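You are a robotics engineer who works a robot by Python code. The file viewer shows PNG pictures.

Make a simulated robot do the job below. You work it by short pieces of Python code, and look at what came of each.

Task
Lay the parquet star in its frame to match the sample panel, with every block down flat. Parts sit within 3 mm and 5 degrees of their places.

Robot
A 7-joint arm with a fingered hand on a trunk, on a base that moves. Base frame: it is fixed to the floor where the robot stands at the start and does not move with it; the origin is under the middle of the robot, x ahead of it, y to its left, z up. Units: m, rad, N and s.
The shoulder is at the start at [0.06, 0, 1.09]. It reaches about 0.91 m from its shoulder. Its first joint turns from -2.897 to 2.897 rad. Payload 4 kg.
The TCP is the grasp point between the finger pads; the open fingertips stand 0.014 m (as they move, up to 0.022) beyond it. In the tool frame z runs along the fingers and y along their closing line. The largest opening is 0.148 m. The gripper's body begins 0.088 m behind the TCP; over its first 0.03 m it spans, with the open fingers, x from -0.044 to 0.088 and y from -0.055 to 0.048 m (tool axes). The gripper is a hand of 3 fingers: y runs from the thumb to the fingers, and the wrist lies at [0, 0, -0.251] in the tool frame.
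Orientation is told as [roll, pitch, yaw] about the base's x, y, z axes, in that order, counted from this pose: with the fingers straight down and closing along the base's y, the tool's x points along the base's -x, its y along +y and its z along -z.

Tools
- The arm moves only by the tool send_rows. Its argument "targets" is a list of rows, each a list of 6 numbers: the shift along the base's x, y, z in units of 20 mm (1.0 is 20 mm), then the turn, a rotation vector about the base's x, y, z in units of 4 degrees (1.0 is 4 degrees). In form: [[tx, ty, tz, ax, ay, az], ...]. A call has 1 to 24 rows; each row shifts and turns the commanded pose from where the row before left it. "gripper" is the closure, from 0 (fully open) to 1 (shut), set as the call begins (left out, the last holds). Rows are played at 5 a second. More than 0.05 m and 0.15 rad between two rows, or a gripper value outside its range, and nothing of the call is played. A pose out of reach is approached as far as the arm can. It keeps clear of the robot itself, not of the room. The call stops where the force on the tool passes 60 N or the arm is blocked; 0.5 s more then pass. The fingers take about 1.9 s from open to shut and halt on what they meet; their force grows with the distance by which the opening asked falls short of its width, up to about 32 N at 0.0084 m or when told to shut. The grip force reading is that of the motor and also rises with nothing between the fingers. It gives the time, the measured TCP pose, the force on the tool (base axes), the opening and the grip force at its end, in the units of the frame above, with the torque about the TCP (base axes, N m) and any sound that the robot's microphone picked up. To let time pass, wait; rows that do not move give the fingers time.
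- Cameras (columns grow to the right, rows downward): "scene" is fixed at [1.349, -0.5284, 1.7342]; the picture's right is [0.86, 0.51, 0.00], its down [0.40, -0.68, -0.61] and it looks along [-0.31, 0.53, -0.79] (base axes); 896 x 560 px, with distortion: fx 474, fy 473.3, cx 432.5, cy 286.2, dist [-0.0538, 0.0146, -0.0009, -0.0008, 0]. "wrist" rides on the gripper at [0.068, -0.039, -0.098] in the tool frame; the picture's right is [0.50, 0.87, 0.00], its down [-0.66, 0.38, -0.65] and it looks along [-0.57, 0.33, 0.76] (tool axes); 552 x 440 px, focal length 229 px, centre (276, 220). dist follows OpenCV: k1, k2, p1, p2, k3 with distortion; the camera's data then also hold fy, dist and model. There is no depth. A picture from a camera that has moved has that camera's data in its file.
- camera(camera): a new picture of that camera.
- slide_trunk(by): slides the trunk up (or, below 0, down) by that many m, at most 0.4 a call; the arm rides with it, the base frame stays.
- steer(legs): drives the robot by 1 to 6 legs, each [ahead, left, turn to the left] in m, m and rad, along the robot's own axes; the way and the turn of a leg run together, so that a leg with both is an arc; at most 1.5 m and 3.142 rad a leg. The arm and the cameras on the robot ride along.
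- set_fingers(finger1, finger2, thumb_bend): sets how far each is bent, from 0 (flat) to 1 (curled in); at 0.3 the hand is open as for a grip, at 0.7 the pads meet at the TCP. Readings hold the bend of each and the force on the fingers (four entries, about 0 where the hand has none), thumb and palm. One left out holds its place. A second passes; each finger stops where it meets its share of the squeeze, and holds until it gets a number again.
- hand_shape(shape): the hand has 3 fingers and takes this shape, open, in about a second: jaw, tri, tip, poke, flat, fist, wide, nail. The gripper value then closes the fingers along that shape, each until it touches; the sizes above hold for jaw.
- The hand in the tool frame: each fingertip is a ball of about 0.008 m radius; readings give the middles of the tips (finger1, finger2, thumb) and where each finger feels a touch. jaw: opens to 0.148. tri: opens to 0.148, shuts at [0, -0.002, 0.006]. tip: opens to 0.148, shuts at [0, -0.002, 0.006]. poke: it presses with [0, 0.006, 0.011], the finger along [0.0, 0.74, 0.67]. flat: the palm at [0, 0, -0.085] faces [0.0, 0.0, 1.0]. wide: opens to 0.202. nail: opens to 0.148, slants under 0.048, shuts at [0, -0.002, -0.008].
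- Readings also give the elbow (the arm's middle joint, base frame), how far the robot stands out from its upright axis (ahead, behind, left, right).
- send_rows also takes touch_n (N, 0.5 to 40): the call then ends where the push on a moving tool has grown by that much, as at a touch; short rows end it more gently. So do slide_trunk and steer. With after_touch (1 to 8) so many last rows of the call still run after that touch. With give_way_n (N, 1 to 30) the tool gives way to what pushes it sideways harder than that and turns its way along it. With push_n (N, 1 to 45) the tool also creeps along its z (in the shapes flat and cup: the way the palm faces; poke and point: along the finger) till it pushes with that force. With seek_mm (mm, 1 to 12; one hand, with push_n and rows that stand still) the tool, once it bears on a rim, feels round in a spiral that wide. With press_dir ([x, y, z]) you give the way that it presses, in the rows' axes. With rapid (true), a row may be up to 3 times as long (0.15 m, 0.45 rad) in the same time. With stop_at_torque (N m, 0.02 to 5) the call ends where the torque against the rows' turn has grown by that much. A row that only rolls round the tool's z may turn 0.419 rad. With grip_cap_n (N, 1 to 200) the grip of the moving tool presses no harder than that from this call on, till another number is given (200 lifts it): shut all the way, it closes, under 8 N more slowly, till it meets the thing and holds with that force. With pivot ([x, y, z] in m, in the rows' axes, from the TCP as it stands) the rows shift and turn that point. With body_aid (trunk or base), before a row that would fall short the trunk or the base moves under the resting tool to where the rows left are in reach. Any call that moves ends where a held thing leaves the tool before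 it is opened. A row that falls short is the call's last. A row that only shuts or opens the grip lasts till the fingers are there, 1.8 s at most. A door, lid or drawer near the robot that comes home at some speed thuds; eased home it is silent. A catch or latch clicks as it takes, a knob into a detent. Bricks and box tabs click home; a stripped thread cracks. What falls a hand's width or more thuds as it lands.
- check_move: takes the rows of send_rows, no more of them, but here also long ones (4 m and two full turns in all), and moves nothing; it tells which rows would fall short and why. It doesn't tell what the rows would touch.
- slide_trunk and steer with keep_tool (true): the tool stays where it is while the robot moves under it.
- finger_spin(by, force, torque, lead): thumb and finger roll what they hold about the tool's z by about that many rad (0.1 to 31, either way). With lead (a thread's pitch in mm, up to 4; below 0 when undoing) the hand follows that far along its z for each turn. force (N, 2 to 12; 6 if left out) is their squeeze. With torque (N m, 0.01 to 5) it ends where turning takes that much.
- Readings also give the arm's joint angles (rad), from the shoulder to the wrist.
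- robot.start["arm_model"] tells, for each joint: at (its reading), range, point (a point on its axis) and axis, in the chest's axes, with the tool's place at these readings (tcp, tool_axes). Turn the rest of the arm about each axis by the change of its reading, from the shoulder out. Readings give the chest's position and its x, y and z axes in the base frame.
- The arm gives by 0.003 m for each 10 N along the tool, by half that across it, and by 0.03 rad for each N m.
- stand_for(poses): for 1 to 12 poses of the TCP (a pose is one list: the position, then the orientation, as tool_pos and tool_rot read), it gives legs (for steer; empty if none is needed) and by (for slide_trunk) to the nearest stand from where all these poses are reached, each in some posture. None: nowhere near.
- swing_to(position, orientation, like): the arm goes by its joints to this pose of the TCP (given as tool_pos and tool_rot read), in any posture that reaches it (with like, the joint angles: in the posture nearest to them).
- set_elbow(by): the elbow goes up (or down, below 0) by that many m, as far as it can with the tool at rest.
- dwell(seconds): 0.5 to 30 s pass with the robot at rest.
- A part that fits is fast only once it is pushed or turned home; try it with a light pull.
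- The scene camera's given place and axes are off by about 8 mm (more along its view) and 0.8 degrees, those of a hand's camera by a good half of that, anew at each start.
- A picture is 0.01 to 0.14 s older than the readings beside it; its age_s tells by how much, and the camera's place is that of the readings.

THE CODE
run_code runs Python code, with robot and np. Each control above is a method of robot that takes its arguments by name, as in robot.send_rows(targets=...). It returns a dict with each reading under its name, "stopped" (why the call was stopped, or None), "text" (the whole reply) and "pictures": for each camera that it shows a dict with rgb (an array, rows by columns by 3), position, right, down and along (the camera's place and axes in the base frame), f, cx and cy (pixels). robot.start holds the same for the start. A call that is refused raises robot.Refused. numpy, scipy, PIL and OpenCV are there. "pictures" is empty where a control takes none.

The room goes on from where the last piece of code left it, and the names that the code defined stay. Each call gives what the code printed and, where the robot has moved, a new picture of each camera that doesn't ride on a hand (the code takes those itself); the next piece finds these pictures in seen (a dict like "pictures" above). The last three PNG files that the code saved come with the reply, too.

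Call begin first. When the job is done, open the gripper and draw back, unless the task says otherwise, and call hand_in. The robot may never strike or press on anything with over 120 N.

Request:
begin()

```text
The code runs in /workdir/runs/start0.
clock: 0.0
tool_pos: [0.3953, -0.0115, 1.1364]
tool_rot: [0.0, 0.0, 0.0]
force: [-0.3, 0.3, -0.1]
moment: [-0.01, -0.04, -0.01]
gripper_width: 0.1479
grip_force: 0.0
shape: jaw
bend: [0.3, 0.3, 0.3]
finger forces: [0.1, 0.0, 0.1, 0.0, 0.0, 0.0]
fingertips: [[0.0709, 0.0411, 0.0066], [-0.0706, 0.0404, 0.0057], [-0.0001, -0.0815, 0.0056]]
joint angles: [-0.293, -0.073, -0.311, 1.88, -0.023, 1.33, -1.581]
elbow: [0.0718, -0.0068, 1.4284]
trunk travel left (down, up): [-0.525, 0.065]
robot x, y, heading: [0.0012, -0.0024, -0.001]
stands out: [0.478, 0.285, 0.328, 0.261]
chest position: [0.0008, -0.0005, 1.0896]
chest axes: [[1.0, 0.0, 0.0], [0.0, 1.0, -0.0001], [0.0, 0.0001, 1.0]]
at 0 s; pictures: scene
```

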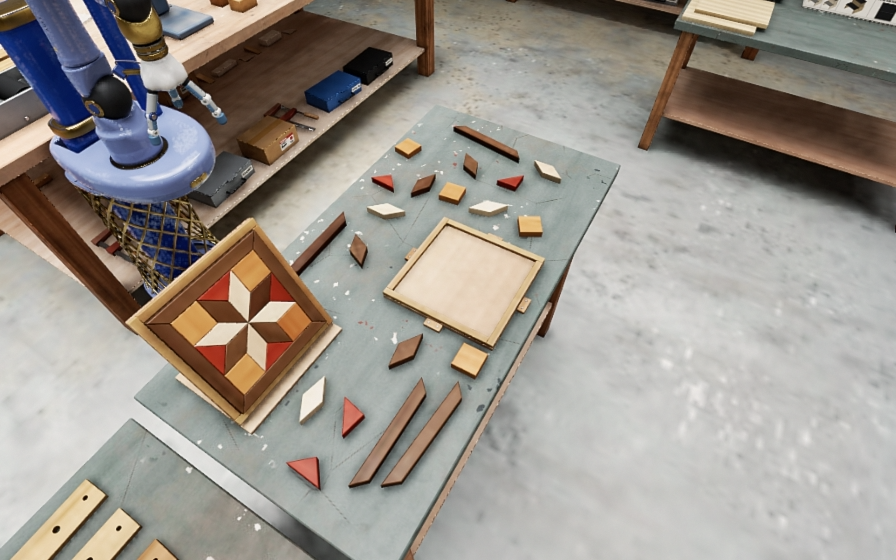

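```python
import json
for k,v in robot.start.items():
    if k not in ('pictures','text'): print(k, v)
for k,v in robot.start['pictures'].items():
    print(k, {a:b for a,b in v.items() if a!='rgb'})
from PIL import Image
r=robot.camera(camera='wrist')
p=r['pictures']['wrist']
print({a:b for a,b in p.items() if a!='rgb'})
Image.fromarray(p['rgb']).resize((1104,880),Image.LANCZOS).save('w.png')
s=robot.start['pictures']['scene']['rgb']
Image.fromarray(s).crop((110,90,640,540)).resize((1590,1350),Image.LANCZOS).save('s.png')
```

```text
stopped None
clock 0.0
tool_pos [0.3953, -0.0115, 1.1364]
tool_rot [0.0, 0.0, 0.0]
force [-0.3, 0.3, -0.1]
moment [-0.01, -0.04, -0.01]
gripper_width 0.1479
grip_force 0.0
shape jaw
bend [0.3, 0.3, 0.3]
finger forces [0.1, 0.0, 0.1, 0.0, 0.0, 0.0]
fingertips [[0.0709, 0.0411, 0.0066], [-0.0706, 0.0404, 0.0057], [-0.0001, -0.0815, 0.0056]]
joint angles [-0.293, -0.073, -0.311, 1.88, -0.023, 1.33, -1.581]
elbow [0.0718, -0.0068, 1.4284]
trunk travel left (down, up) [-0.525, 0.065]
robot x, y, heading [0.0012, -0.0024, -0.001]
stands out [0.478, 0.285, 0.328, 0.261]
chest position [0.0008, -0.0005, 1.0896]
chest axes [[1.0, 0.0, 0.0], [0.0, 1.0, -0.0001], [0.0, 0.0001, 1.0]]
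arm_model {'at': [-0.29304, -0.07278, -0.30997, 1.88042, -0.02286, 1.33064, -1.58162], 'range': [[-2.86234, 2.86234], [-1.46608, 2.05949], [-2.56563, 2.56563], [0.03491, 2.56563], [-2.86234, 2.86234], [-2.00713, 2.00713], [-3.00197, 3.00197]], 'point': [[0.06, -0.0001, -0.1617], [0.06, -0.0001, 0.0002], [0.053, -0.0022, 0.1009], [0.073, -0.0078, 0.3384], [0.1821, -0.0098, 0.3493], [0.3957, -0.0121, 0.2969], [0.3957, -0.0121, 0.2269]], 'axis': [[0.0, 0.0001, -1.0], [-0.2888, 0.9574, 0.0001], [-0.0697, -0.0211, 0.9973], [0.0162, 0.9996, 0.0223], [0.9712, -0.0105, -0.2379], [0.0108, 0.9999, 0.0001], [-0.0001, 0.0001, -1.0]], 'slides': [False, False, False, False, False, False, False], 'tcp': [0.3957, -0.0121, 0.0463], 'tool_axes': [[-1.0, 0.0, 0.0001], [0.0, 1.0, 0.0001], [-0.0001, 0.0001, -1.0]]}
scene {'position': array([ 1.349 , -0.5284,  1.7342]), 'right': array([0.8621, 0.5067, 0.    ]), 'down': array([ 0.4009, -0.682 , -0.6116]), 'along': array([-0.3099,  0.5273, -0.7911]), 'f': 474.0, 'cx': 432.5, 'cy': 286.2, 'fy': 473.3, 'dist': array([-0.0538,  0.0146, -0.0009, -0.0008,  0.    ]), 'model': 'radial', 'age_s': 0.128}
wrist {'position': array([ 0.3278, -0.0514,  1.2348]), 'right': array([-0.4998,  0.8661,  0.0013]), 'down': array([0.6559, 0.3776, 0.6537]), 'along': array([ 0.5657,  0.3276, -0.7567]), 'f': 228.9, 'cx': 276.0, 'cy': 220.0, 'age_s': 0.05}
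{'position': array([ 0.3278, -0.0514,  1.2348]), 'right': array([-0.4998,  0.8661,  0.0013]), 'down': array([0.6559, 0.3776, 0.6537]), 'along': array([ 0.5657,  0.3276, -0.7567]), 'f': 228.9, 'cx': 276.0, 'cy': 220.0, 'age_s': 0.05}
at 0 s; pictures: w.png, s.png
```

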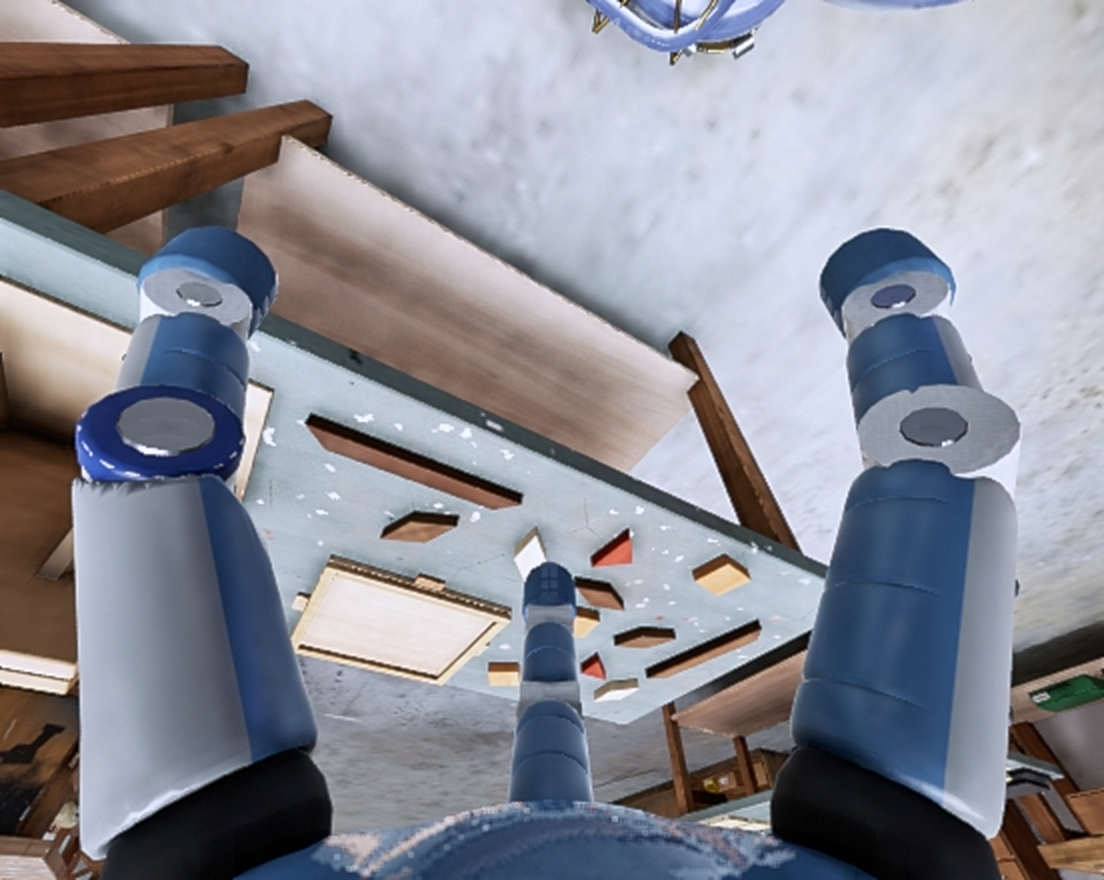

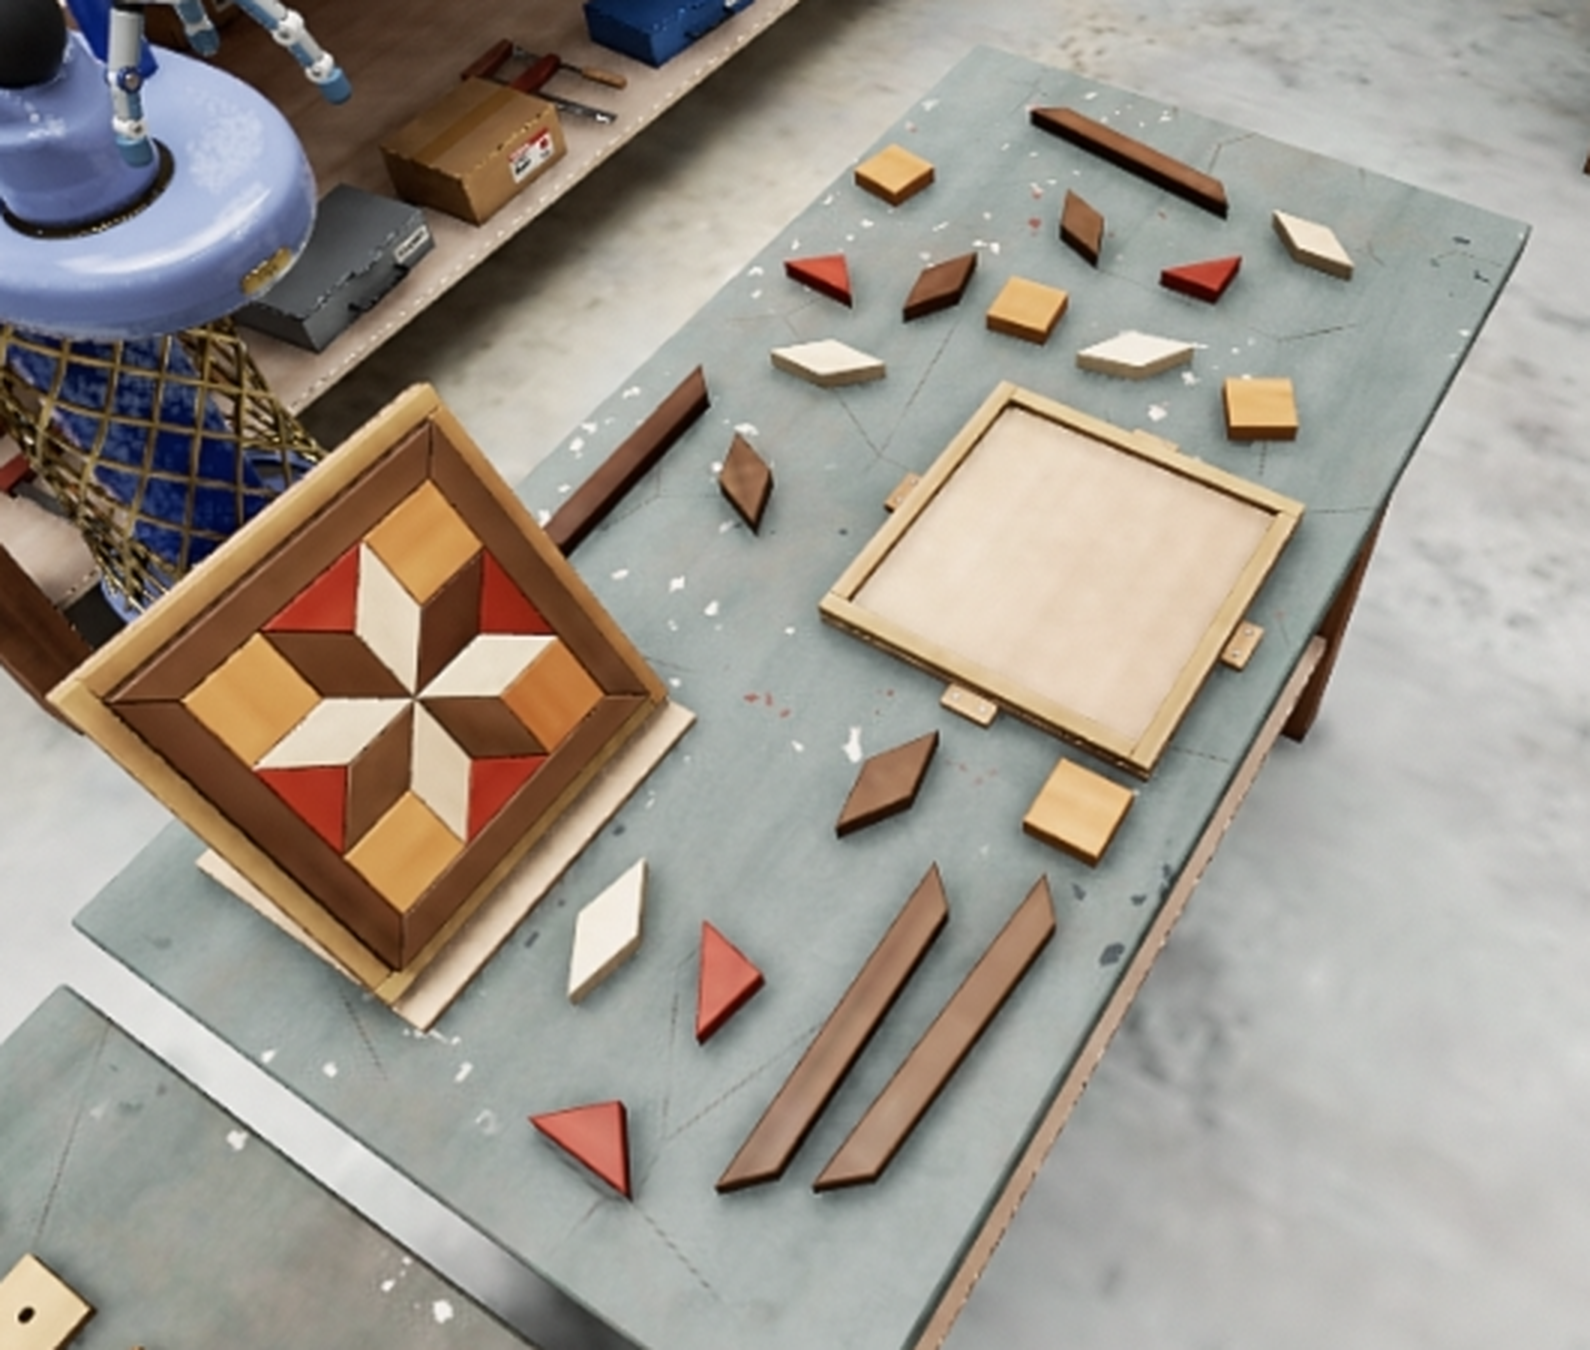

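```python
import time, cv2, pickle
from scipy.spatial.transform import Rotation as Rot
def ray(p,uv):
    uv=np.asarray(uv,float).reshape(-1,2)
    K=np.array([[p['f'],0,p['cx']],[0,p.get('fy',p['f']),p['cy']],[0,0,1]])
    d=np.asarray(p.get('dist',np.zeros(5)),float)
    n=cv2.undistortPoints(uv.reshape(-1,1,2),K,d).reshape(-1,2)
    v=n[:,:1]*p['right']+n[:,1:]*p['down']+p['along']
    return v/np.linalg.norm(v,axis=1,keepdims=True)
def onz(p,uv,z):
    v=ray(p,uv); t=(z-p['position'][2])/v[:,2]
    return p['position']+v*t[:,None]
def proj(p,X):
    X=np.asarray(X,float).reshape(-1,3)-p['position']
    x=X@p['right']; y=X@p['down']; z=X@p['along']
    x=x/z;y=y/z
    if 'dist' in p:
        k1,k2,p1,p2,k3=p['dist']; r2=x*x+y*y; c=1+k1*r2+k2*r2*r2+k3*r2**3
        x,y=x*c+2*p1*x*y+p2*(r2+2*x*x), y*c+p1*(r2+2*y*y)+2*p2*x*y
    return np.stack([p['f']*x+p['cx'],p.get('fy',p['f'])*y+p['cy']],1)
def tri(ps,uvs):
    A=np.zeros((3,3));b=np.zeros(3)
    for p,uv in zip(ps,uvs):
        v=ray(p,uv)[0];M=np.eye(3)-np.outer(v,v);A+=M;b+=M@p['position']
    return np.linalg.solve(A,b)
S0=robot.start['pictures']['scene'];W0=p
for a,b in [((408,147),(361,286)),((358,249),(210,262)),((383,182),(308,274)),((529,226),(252,335))]:
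    print(tri([S0,W0],[a,b]))
```

```text
[0.69246456 0.44137318 0.87813118]
[0.79985094 0.03937039 0.87770841]
[0.71643313 0.27498169 0.8800512 ]
[1.12934189 0.31671407 0.87986548]
at 0 s; pictures: none, as the robot has not moved
```

```python
from PIL import ImageDraw
def ortho(p,z,x0,x1,y0,y1,res=0.001,grid=0.1):
    # picture: up = +x, left = +y
    nx=int(round((x1-x0)/res));ny=int(round((y1-y0)/res))
    xs=x1-(np.arange(nx)+.5)*res; ys=y1-(np.arange(ny)+.5)*res
    X,Y=np.meshgrid(xs,ys,indexing='ij')
    P=np.stack([X.ravel(),Y.ravel(),np.full(X.size,z)],1)
    uv=proj(p,P).astype(np.float32)
    behind=((P-p['position'])@p['along'])<=0.01
    uv[behind]=-100
    im=cv2.remap(p['rgb'],uv[:,0].reshape(nx,ny),uv[:,1].reshape(nx,ny),cv2.INTER_CUBIC)
    I=Image.fromarray(im)
    if grid:
        d=ImageDraw.Draw(I)
        for x in np.arange(np.ceil(x0/grid)*grid,x1,grid):
            r=(x1-x)/res; d.line([(0,r),(12,r)],fill=(0,0,255)); d.text((14,r-5),'%.2f'%x,fill=(0,0,255))
            for y in np.arange(np.ceil(y0/grid)*grid,y1,grid):
                c=(y1-y)/res; d.line([(c-3,r),(c+3,r)],fill=(0,0,255)); d.line([(c,r-3),(c,r+3)],fill=(0,0,255))
        for y in np.arange(np.ceil(y0/grid)*grid,y1,grid):
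            c=(y1-y)/res; d.line([(c,0),(c,12)],fill=(0,0,255)); d.text((c-10,14),'%.2f'%y,fill=(0,0,255))
    return I
ortho(S0,0.879,0.5,1.4,-0.7,0.8,0.001).save('o.png')
```

```text
at 0 s; pictures: o.png
```

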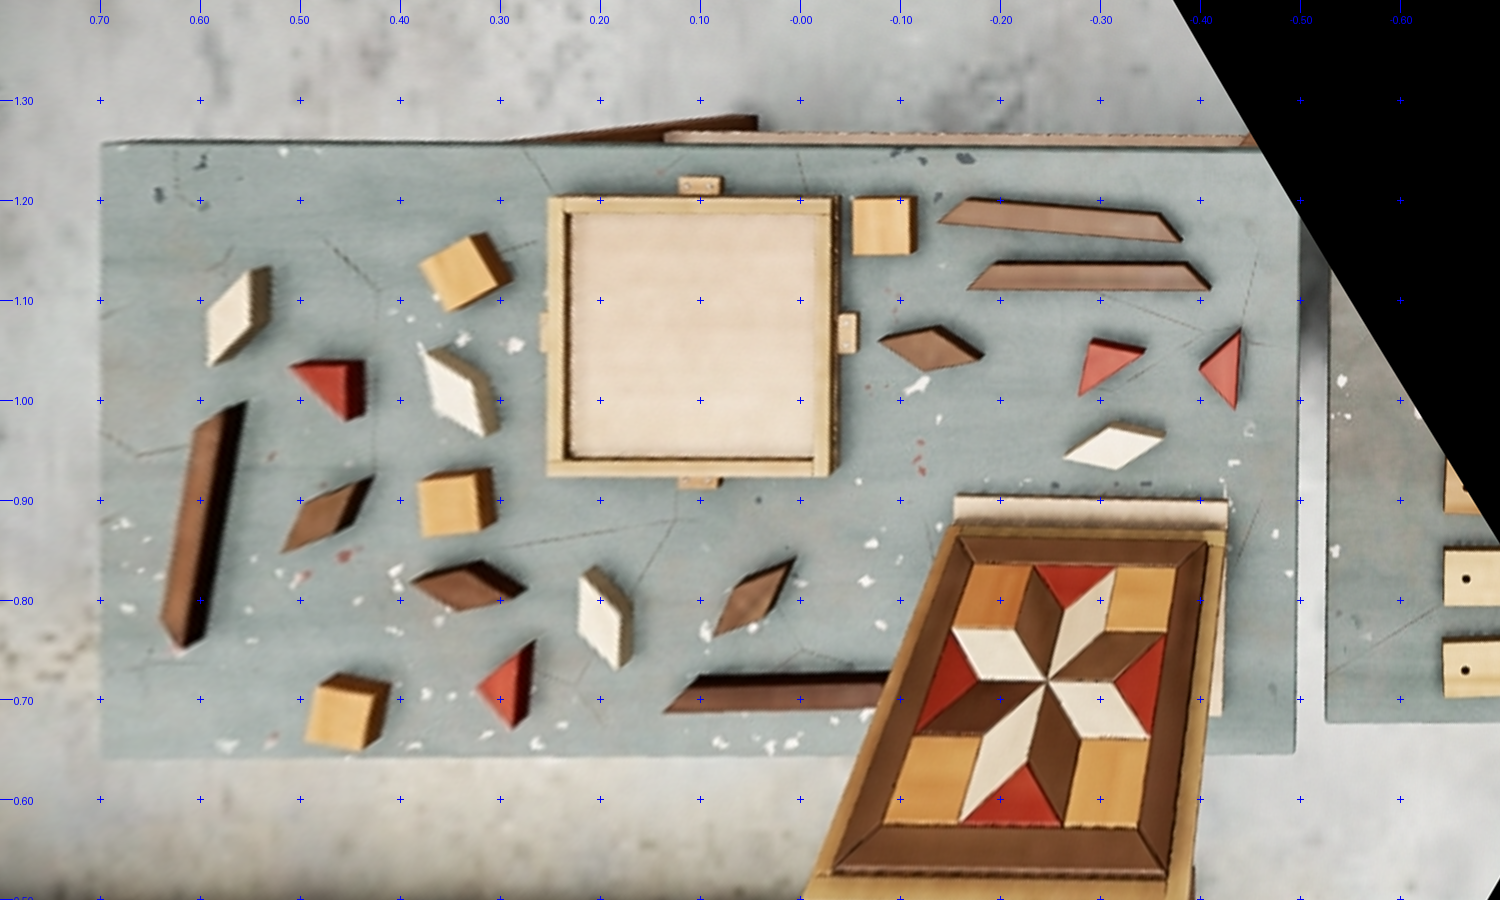

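```python
ortho(S0,0.0,-1.0,3.0,-1.0,3.0,0.004,grid=0.5).save('o.png')
print(onz(S0,[(674,27),(895,84),(440,107),(619,165)],0.87))
print(onz(S0,[(645,148),(542,335),(425,75)],0.0))
for P in [[1.18,0.11,0.88],[0.95,0.11,0.88],[0.69,0.45,0.88],[0.85,0.45,0.88]]:
    r=robot.stand_for(poses=[P+[0,0,0]]);print(P,r['text'])
```

```text
[[1.18751011 1.74331337 0.87      ]
 [2.00460391 1.7231125  0.87      ]
 [0.65387296 0.70334277 0.87      ]
 [1.25292023 0.70845108 0.87      ]]
[[ 1.24634286e+00  2.20065299e+00  0.00000000e+00]
 [ 1.21020987e+00  6.37024229e-01 -2.22044605e-16]
 [-3.46111172e-01  2.25071858e+00  0.00000000e+00]]
[1.18, 0.11, 0.88] legs: None
by: None
[0.95, 0.11, 0.88] legs: [[0.375, 0.0, 0.0]]
by: 0.0
[0.69, 0.45, 0.88] legs: [[0.225, 0.15, 0.0]]
by: 0.0
[0.85, 0.45, 0.88] legs: [[0.375, 0.15, 0.0]]
by: 0.0
at 0 s; pictures: scene, o.png
```

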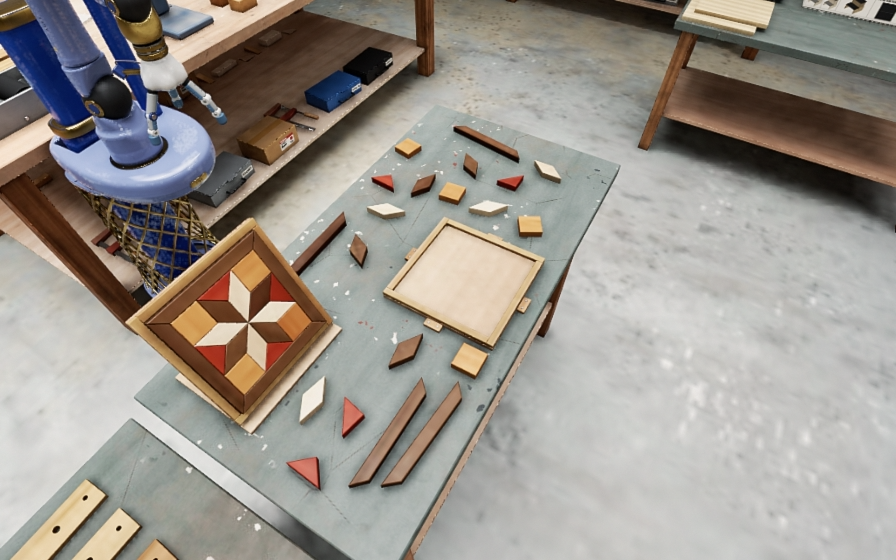

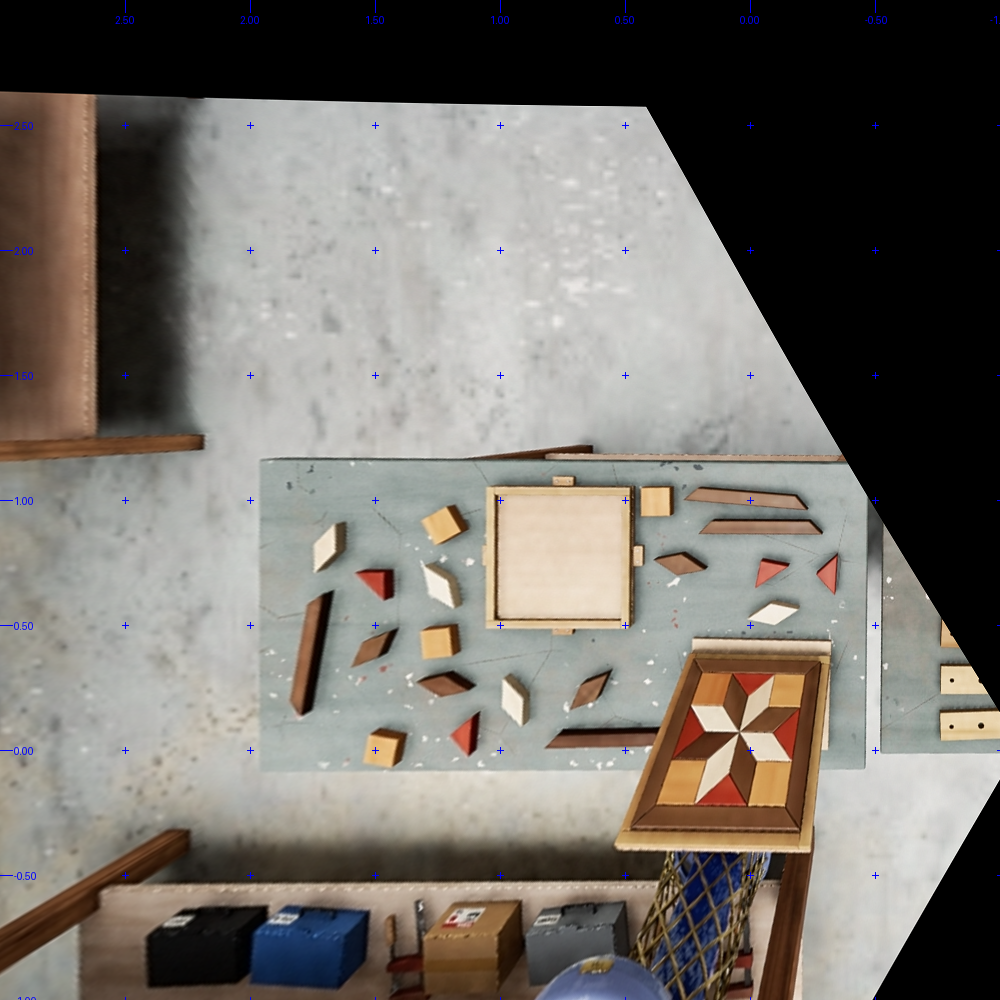

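```python
R0=np.diag([-1.,1,-1])
def Rof(rpy): return Rot.from_euler('xyz',rpy).as_matrix()@R0
def rpyof(R): return Rot.from_matrix(R@R0.T).as_euler('xyz')
def Ryaw(a): return Rof([0,0,a])
ST={'r':robot.start}
def upd(r):
    if 'tool_pos' in r: ST['r']=r
    return r
def pose(): 
    r=ST['r']; return np.array(r['tool_pos'],float),Rof(r['tool_rot'])
def brief(r=None):
    r=r or ST['r']
    print('t',r.get('clock'),'pos',r['tool_pos'],'rot',np.round(np.degrees(r['tool_rot']),1),'F',r['force'],'w',r['gripper_width'],'gf',r['grip_force'],'stop',r['stopped'])
def rows_for(dp,dR,step=0.04,astep=0.12):
    rv=Rot.from_matrix(dR).as_rotvec() if np.shape(dR)==(3,3) else np.asarray(dR,float)
    n=max(1,int(np.ceil(max(np.linalg.norm(dp)/step,np.linalg.norm(rv)/astep)-1e-9)))
    return [list(map(float,np.r_[np.asarray(dp)/n/0.02,rv/n/np.radians(4)]))]*n
def play(rows,**kw):
    for i in range(0,len(rows),24):
        r=upd(robot.send_rows(targets=rows[i:i+24],**kw))
        if r['stopped']: print('STOP:',r['stopped']);break
    return r
def rel(dp,rv=(0,0,0),step=0.04,astep=0.12,**kw):
    return play(rows_for(np.asarray(dp,float),rv,step,astep),**kw)
def goto(P,R=None,step=0.04,astep=0.12,**kw):
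    p0,Rc=pose()
    dR=np.eye(3) if R is None else R@Rc.T
    return play(rows_for(np.asarray(P,float)-p0,dR,step,astep),**kw)
PICS=[]
def snap(name=None,scale=2):
    r=robot.camera(camera='wrist'); p=dict(r['pictures']['wrist']); p['r']={k:v for k,v in ST['r'].items() if k not in('pictures','text')}
    PICS.append(p)
    if name: Image.fromarray(p['rgb']).resize((552*scale,440*scale),Image.LANCZOS).save(name)
    return p
t0=time.time()
r=upd(robot.hand_shape(shape='nail'));print(r['text'])
for g in [0.5,0.6,0.7,0.8,0.9,1.0]:
    r=rel([0,0,0],gripper=g); print(g,r['gripper_width'],r['fingertips'],r['bend'],r['clock'], list(r['pictures']))
    if g in(0.7,0.8,1.0): snap('w%d.png'%(g*10))
print(time.time()-t0)
print(robot.camera(camera='wrist')['text'])
```

```text
clock: 0.9
tool_pos: [0.3953, -0.0115, 1.1364]
tool_rot: [0.0, 0.0, 0.0]
force: [-0.3, -0.5, -1.2]
moment: [0.0, 0.0, 0.0]
gripper_width: 0.1479
grip_force: 0.1
shape: nail
bend: [0.3, 0.3, 0.3]
finger forces: [0.0, 0.0, 0.0, 0.1, 0.0, 0.0]
fingertips: [[0.0709, 0.0411, 0.0066], [-0.0706, 0.0404, 0.0057], [-0.0001, -0.0815, 0.0056]]
joint angles: [-0.293, -0.073, -0.311, 1.88, -0.023, 1.33, -1.581]
elbow: [0.0718, -0.0068, 1.4284]
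trunk travel left (down, up): [-0.525, 0.065]
robot x, y, heading: [0.0012, -0.0024, -0.001]
stands out: [0.478, 0.285, 0.328, 0.261]
chest position: [0.0008, -0.0005, 1.0896]
chest axes: [[1.0, 0.0, 0.0], [0.0, 1.0, -0.0001], [0.0, 0.0001, 1.0]]
0.5 0.0718 [[0.035, 0.0197, 0.0062], [-0.0344, 0.0199, 0.0059], [-0.0006, -0.0439, 0.0061]] [0.53, 0.53, 0.51] 2.9 []
0.6 0.0568 [[0.0314, 0.0167, -0.0024], [-0.0298, 0.0173, -0.0024], [-0.0003, -0.0369, -0.0006]] [0.57, 0.57, 0.48] 4.1 []
0.7 0.041 [[0.0223, 0.0139, -0.0084], [-0.0231, 0.0141, -0.0088], [0.0007, -0.0302, -0.0077]] [0.64, 0.64, 0.51] 5.4 []
0.8 0.0275 [[0.0176, 0.0097, -0.0088], [-0.0176, 0.0098, -0.009], [0.0006, -0.0224, -0.0086]] [0.69, 0.69, 0.55] 6.5 []
0.9 0.0137 [[0.0113, 0.0065, -0.0081], [-0.0112, 0.0074, -0.0077], [-0.0003, -0.0152, -0.0088]] [0.72, 0.72, 0.6] 7.8 []
1.0 0.0002 [[0.0062, 0.0034, -0.0076], [-0.0047, 0.0029, -0.0077], [0.0003, -0.0053, -0.0085]] [0.75, 0.75, 0.65] 8.9 []
8.321532726287842
taken
at 9 s; pictures: scene, w7.png, w8.png, w10.png
```

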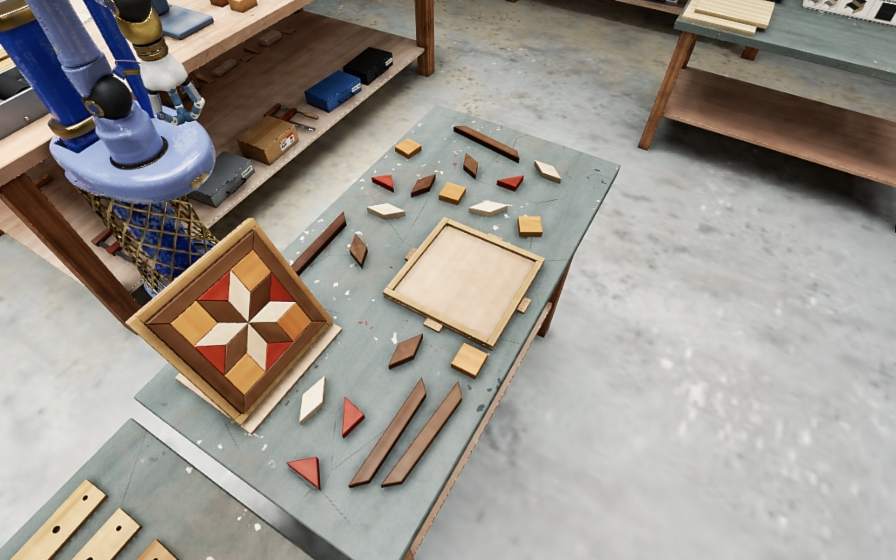

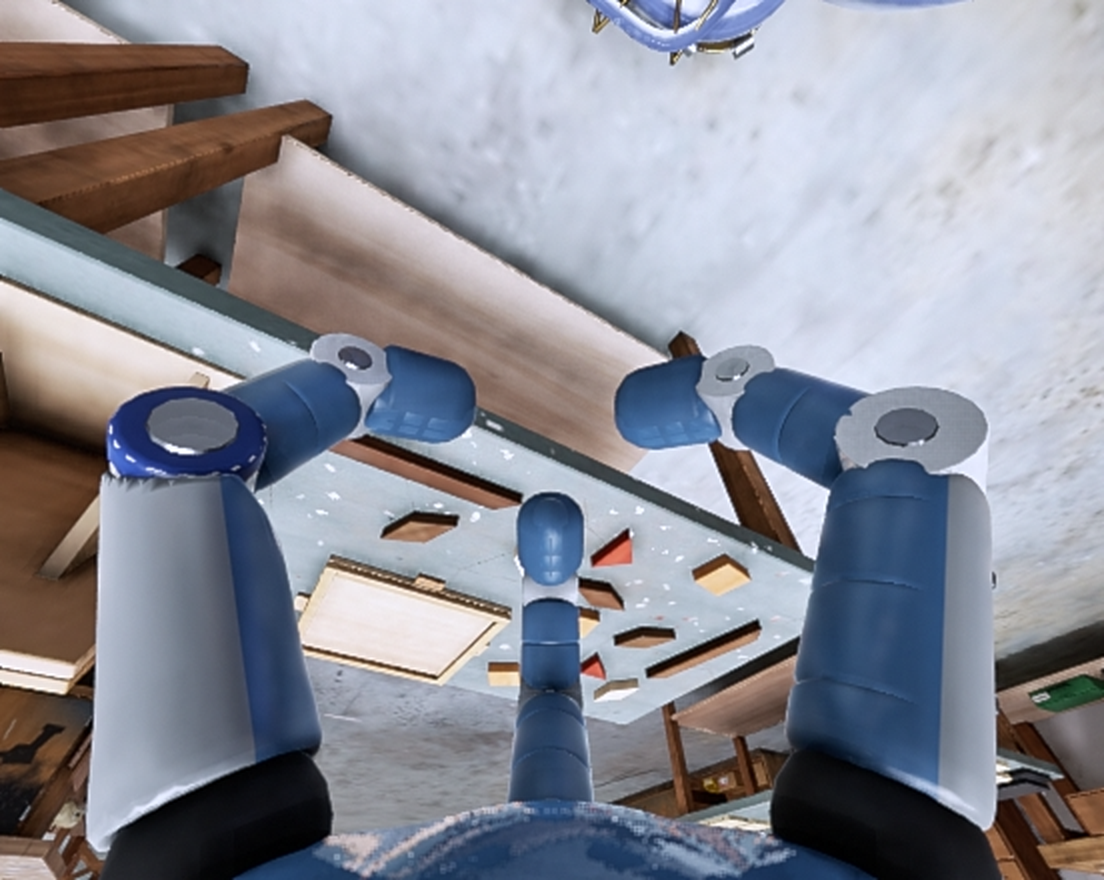

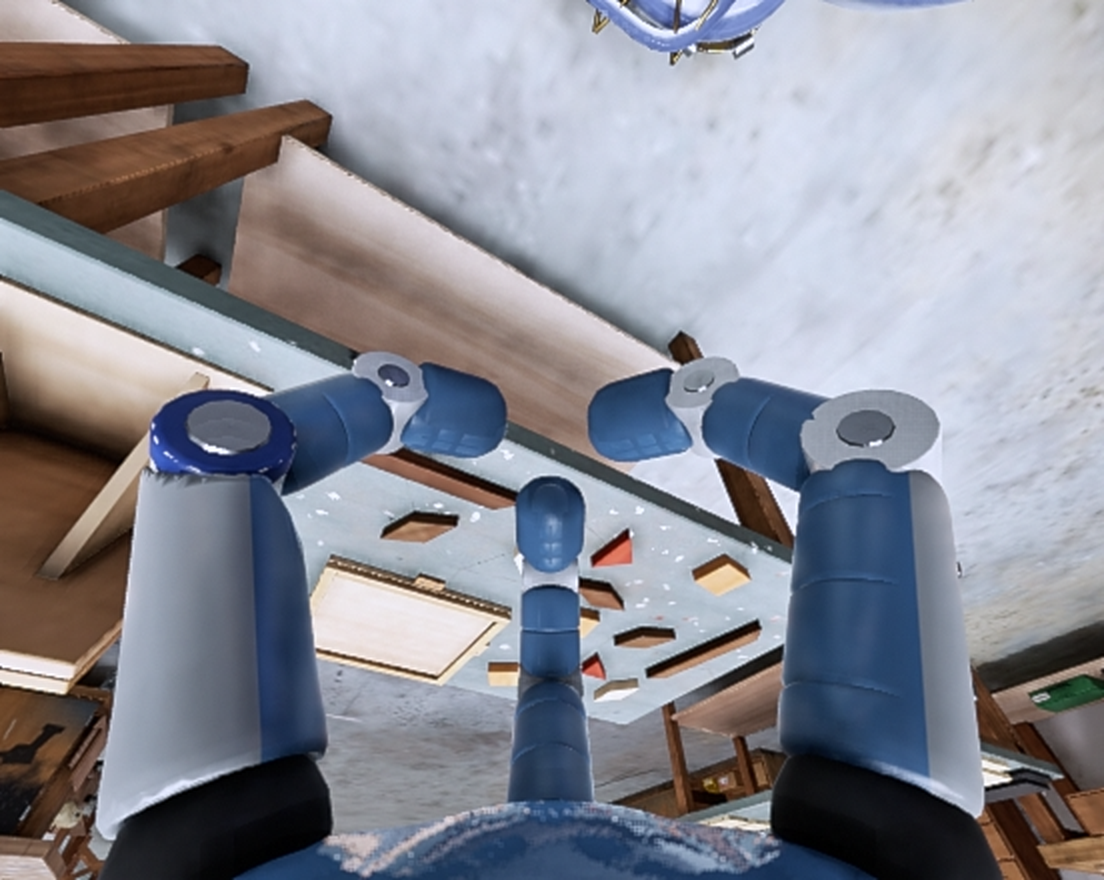

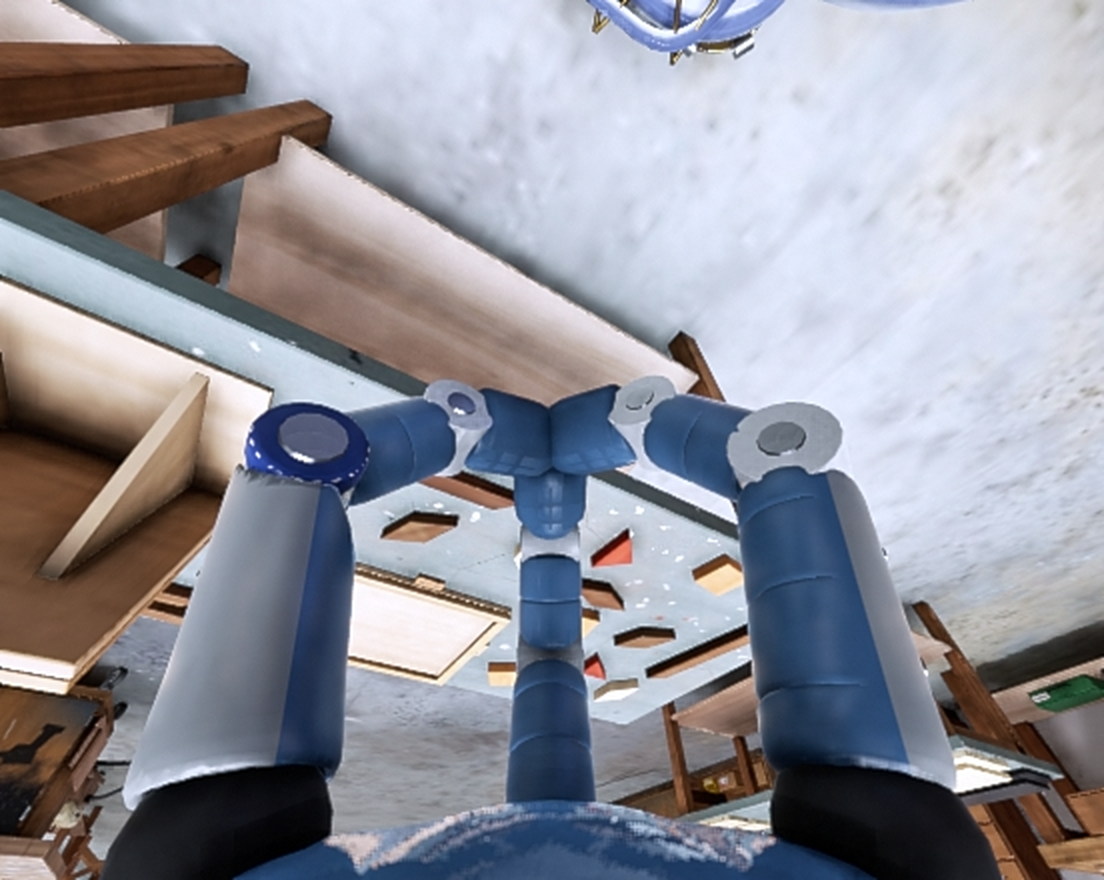

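```python
ims=[]
for sh in ['jaw','tri','tip']:
    r=upd(robot.hand_shape(shape=sh));print(sh)
    for g in [0.4,0.5,0.6,0.7,0.8,0.9]:
        r=rel([0,0,0],gripper=g); print(g,r['gripper_width'],r['fingertips'],r['bend'])
        if g in(0.6,0.8): ims.append(snap()['rgb'])
r=upd(robot.hand_shape(shape='poke'));print(r['fingertips'],r['bend']);ims.append(snap()['rgb'])
r=upd(robot.hand_shape(shape='flat'));print(r['fingertips'],r['bend']);ims.append(snap()['rgb'])
r=upd(robot.hand_shape(shape='wide'));print(r['fingertips'],r['bend']);ims.append(snap()['rgb'])
Image.fromarray(np.vstack([np.hstack(ims[i:i+3]) for i in (0,3,6)])).save('m.png')
for p in PICS[-4:]: print(p['position'],p['along'],p['r']['tool_pos'],p['r']['tool_rot'])
```

```text
jaw
0.4 0.0887 [[0.0444, 0.0265, 0.0059], [-0.0451, 0.0258, 0.0061], [0.0002, -0.052, 0.0054]] [0.46, 0.46, 0.46]
0.5 0.0737 [[0.0384, 0.0219, 0.0057], [-0.0385, 0.0233, 0.0059], [-0.0002, -0.0441, 0.0064]] [0.5, 0.5, 0.5]
0.6 0.0582 [[0.0324, 0.0177, 0.0059], [-0.0322, 0.0189, 0.0061], [0.0001, -0.0357, 0.006]] [0.54, 0.54, 0.54]
0.7 0.0411 [[0.0245, 0.0127, 0.0058], [-0.0233, 0.0138, 0.005], [-0.0008, -0.0296, 0.0051]] [0.6, 0.6, 0.58]
0.8 0.0275 [[0.0154, 0.0095, 0.0037], [-0.016, 0.0087, 0.0044], [0.0006, -0.0195, 0.0055]] [0.66, 0.65, 0.63]
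0.9 0.0149 [[0.0076, 0.004, 0.0026], [-0.0082, 0.0037, 0.0019], [0.0006, -0.0104, 0.003]] [0.71, 0.71, 0.67]
tri
0.4 0.0881 [[0.0457, 0.0267, 0.0057], [-0.0448, 0.026, 0.0061], [0.0001, -0.0519, 0.0065]] [0.46, 0.46, 0.46]
0.5 0.072 [[0.0382, 0.0229, 0.0059], [-0.0376, 0.0224, 0.0054], [0.0003, -0.044, 0.0062]] [0.5, 0.51, 0.51]
0.6 0.0576 [[0.032, 0.0187, 0.0059], [-0.0317, 0.0182, 0.0059], [-0.0002, -0.0362, 0.006]] [0.54, 0.55, 0.55]
0.7 0.0437 [[0.0244, 0.0152, 0.0058], [-0.0265, 0.0147, 0.0055], [-0.0002, -0.0293, 0.0057]] [0.59, 0.59, 0.58]
0.8 0.0292 [[0.0183, 0.0103, 0.0045], [-0.018, 0.0104, 0.0046], [-0.0003, -0.0223, 0.0059]] [0.63, 0.63, 0.62]
0.9 0.0151 [[0.0129, 0.0066, 0.0056], [-0.0127, 0.0073, 0.0062], [-0.0001, -0.0154, 0.0055]] [0.67, 0.67, 0.66]
tip
0.4 0.088 [[0.0449, 0.0259, 0.0056], [-0.0454, 0.0263, 0.0059], [-0.0002, -0.0528, 0.0057]] [0.46, 0.46, 0.46]
0.5 0.074 [[0.0385, 0.022, 0.0062], [-0.0392, 0.0218, 0.0064], [0.0002, -0.0448, 0.0064]] [0.5, 0.5, 0.5]
0.6 0.0576 [[0.0309, 0.0177, 0.0061], [-0.031, 0.0187, 0.0053], [0.0004, -0.0365, 0.006]] [0.55, 0.55, 0.54]
0.7 0.0424 [[0.023, 0.0133, 0.0049], [-0.0231, 0.0128, 0.0047], [0.0007, -0.028, 0.0048]] [0.61, 0.6, 0.59]
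0.8 0.0284 [[0.014, 0.0078, 0.0038], [-0.0139, 0.0081, 0.0042], [0.0013, -0.0199, 0.0043]] [0.67, 0.66, 0.62]
0.9 0.0146 [[0.0113, 0.0062, 0.0041], [-0.0101, 0.0064, 0.0046], [0.0002, -0.0126, 0.0048]] [0.68, 0.69, 0.66]
[[0.0152, 0.0081, -0.0301], [-0.0148, 0.0081, -0.0291], [0.0002, 0.0047, 0.0044]] [0.78, 0.78, 0.94]
[[0.0134, 0.0128, 0.0154], [-0.0156, 0.0091, 0.0143], [0.0003, 0.0334, -0.0104]] [0.6, 0.61, 0.82]
[[0.094, 0.0539, -0.0094], [-0.0939, 0.0542, -0.0103], [0.0008, -0.1032, -0.0083]] [0.07, 0.07, 0.05]
[ 0.3278 -0.0514  1.2348] [ 0.5657  0.3277 -0.7568] [0.3953, -0.0115, 1.1364] [0.0, 0.0, 0.0]
[ 0.3278 -0.0514  1.2348] [ 0.5657  0.3277 -0.7567] [0.3953, -0.0115, 1.1364] [0.0, 0.0, 0.0]
[ 0.3278 -0.0514  1.2348] [ 0.5656  0.3277 -0.7568] [0.3953, -0.0114, 1.1364] [0.0, 0.0, 0.0]
[ 0.3278 -0.0514  1.2348] [ 0.5657  0.3276 -0.7568] [0.3953, -0.0115, 1.1364] [0.0, 0.0, 0.0]
at 38 s; pictures: scene, m.png
```

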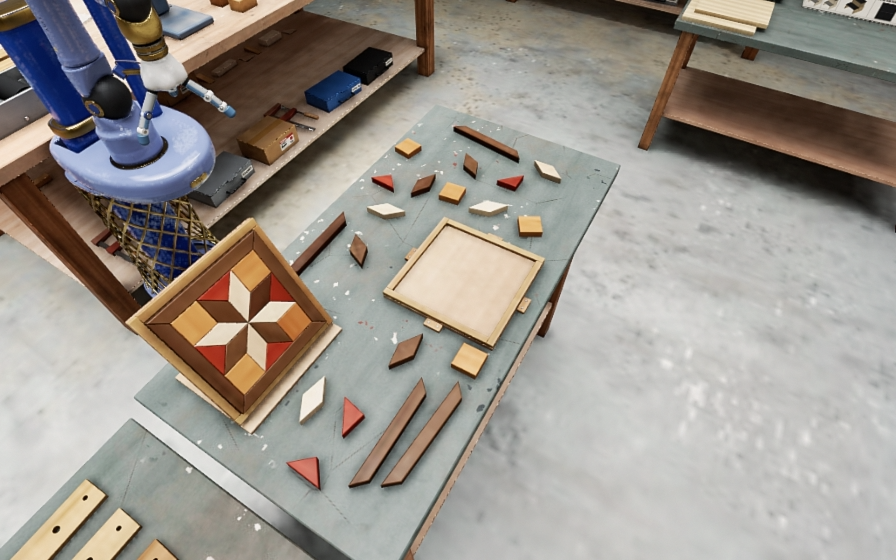

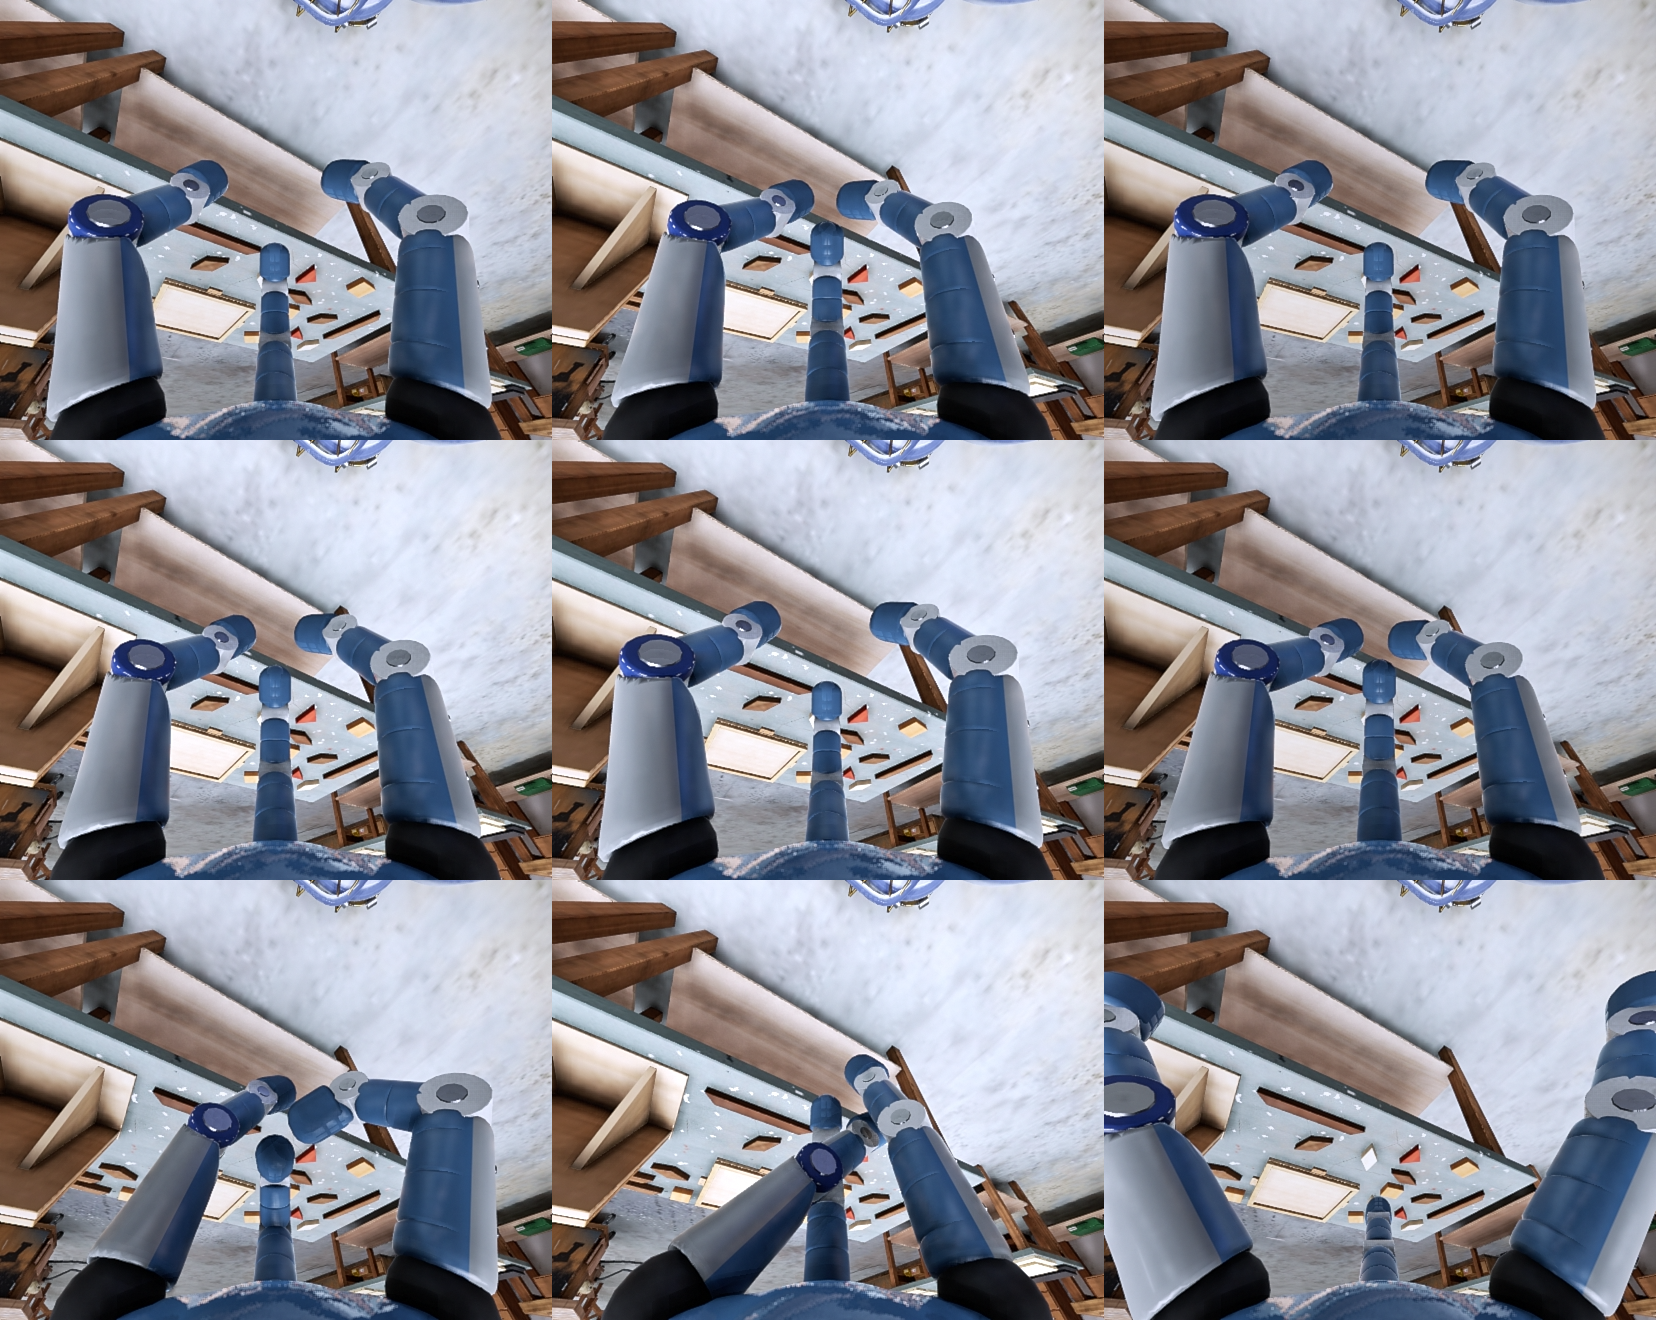

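```python
p0,_=pose()
for x in [0.6,0.64,0.67,0.70,0.72]:
    d=(np.array([x,0,0.88])-p0)/0.02
    print(x,robot.check_move(targets=[list(map(float,d))+[0,0,0]])['text'])
r=goto([0.42,0.0,1.2],Rof([0,np.radians(25),0]));brief()
r=rel([0,0,0],[0,0,np.radians(-100)]);brief()
snap('w.png');print(r['text'])
```

```text
0.6 every row is in reach
fingertips at the last pose, as now bent (base frame): [[0.505, 0.054, 0.891], [0.695, 0.054, 0.891], [0.6, -0.107, 0.891]]
0.64 every row is in reach
fingertips at the last pose, as now bent (base frame): [[0.545, 0.054, 0.891], [0.735, 0.054, 0.891], [0.64, -0.107, 0.891]]
0.67 every row is in reach
fingertips at the last pose, as now bent (base frame): [[0.575, 0.054, 0.891], [0.765, 0.054, 0.891], [0.67, -0.107, 0.891]]
0.7 every row is in reach
fingertips at the last pose, as now bent (base frame): [[0.605, 0.054, 0.891], [0.795, 0.054, 0.891], [0.7, -0.107, 0.891]]
0.72 every row is in reach
fingertips at the last pose, as now bent (base frame): [[0.625, 0.054, 0.891], [0.815, 0.054, 0.891], [0.72, -0.107, 0.891]]
t 39.3 pos [0.4206, 0.0004, 1.1999] rot [ 0.  24.8 -0.1] F [-0.2, -1.0, -0.3] w 0.2013 gf 0.0 stop None
t 42.7 pos [0.4211, -0.0006, 1.1988] rot [ 1.000e-01  2.490e+01 -1.003e+02] F [0.3, -0.1, 0.2] w 0.2013 gf 0.0 stop None
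clock: 42.7
tool_pos: [0.4211, -0.0006, 1.1988]
tool_rot: [0.001, 0.435, -1.751]
force: [0.3, -0.1, 0.2]
moment: [-0.01, -0.02, 0.04]
gripper_width: 0.2013
grip_force: 0.0
shape: wide
bend: [0.04, 0.04, 0.0]
finger forces: [0.0, 0.1, 0.0, 0.0, 0.0, 0.0]
fingertips: [[0.0949, 0.0554, -0.0123], [-0.0951, 0.0554, -0.012], [0.0001, -0.1091, -0.0145]]
joint angles: [-0.216, -0.014, -0.508, 1.696, 0.426, 1.517, -0.148]
elbow: [0.0899, -0.0102, 1.4265]
joints allow a turn about the tool's z of: [3.142, -2.793]
trunk travel left (down, up): [-0.525, 0.065]
robot x, y, heading: [0.0012, -0.0024, -0.001]
stands out: [0.503, 0.285, 0.328, 0.261]
chest position: [0.0007, -0.0006, 1.0896]
chest axes: [[1.0, 0.0, 0.0001], [0.0, 1.0, 0.0], [-0.0001, 0.0, 1.0]]
at 43 s; pictures: scene, w.png
```

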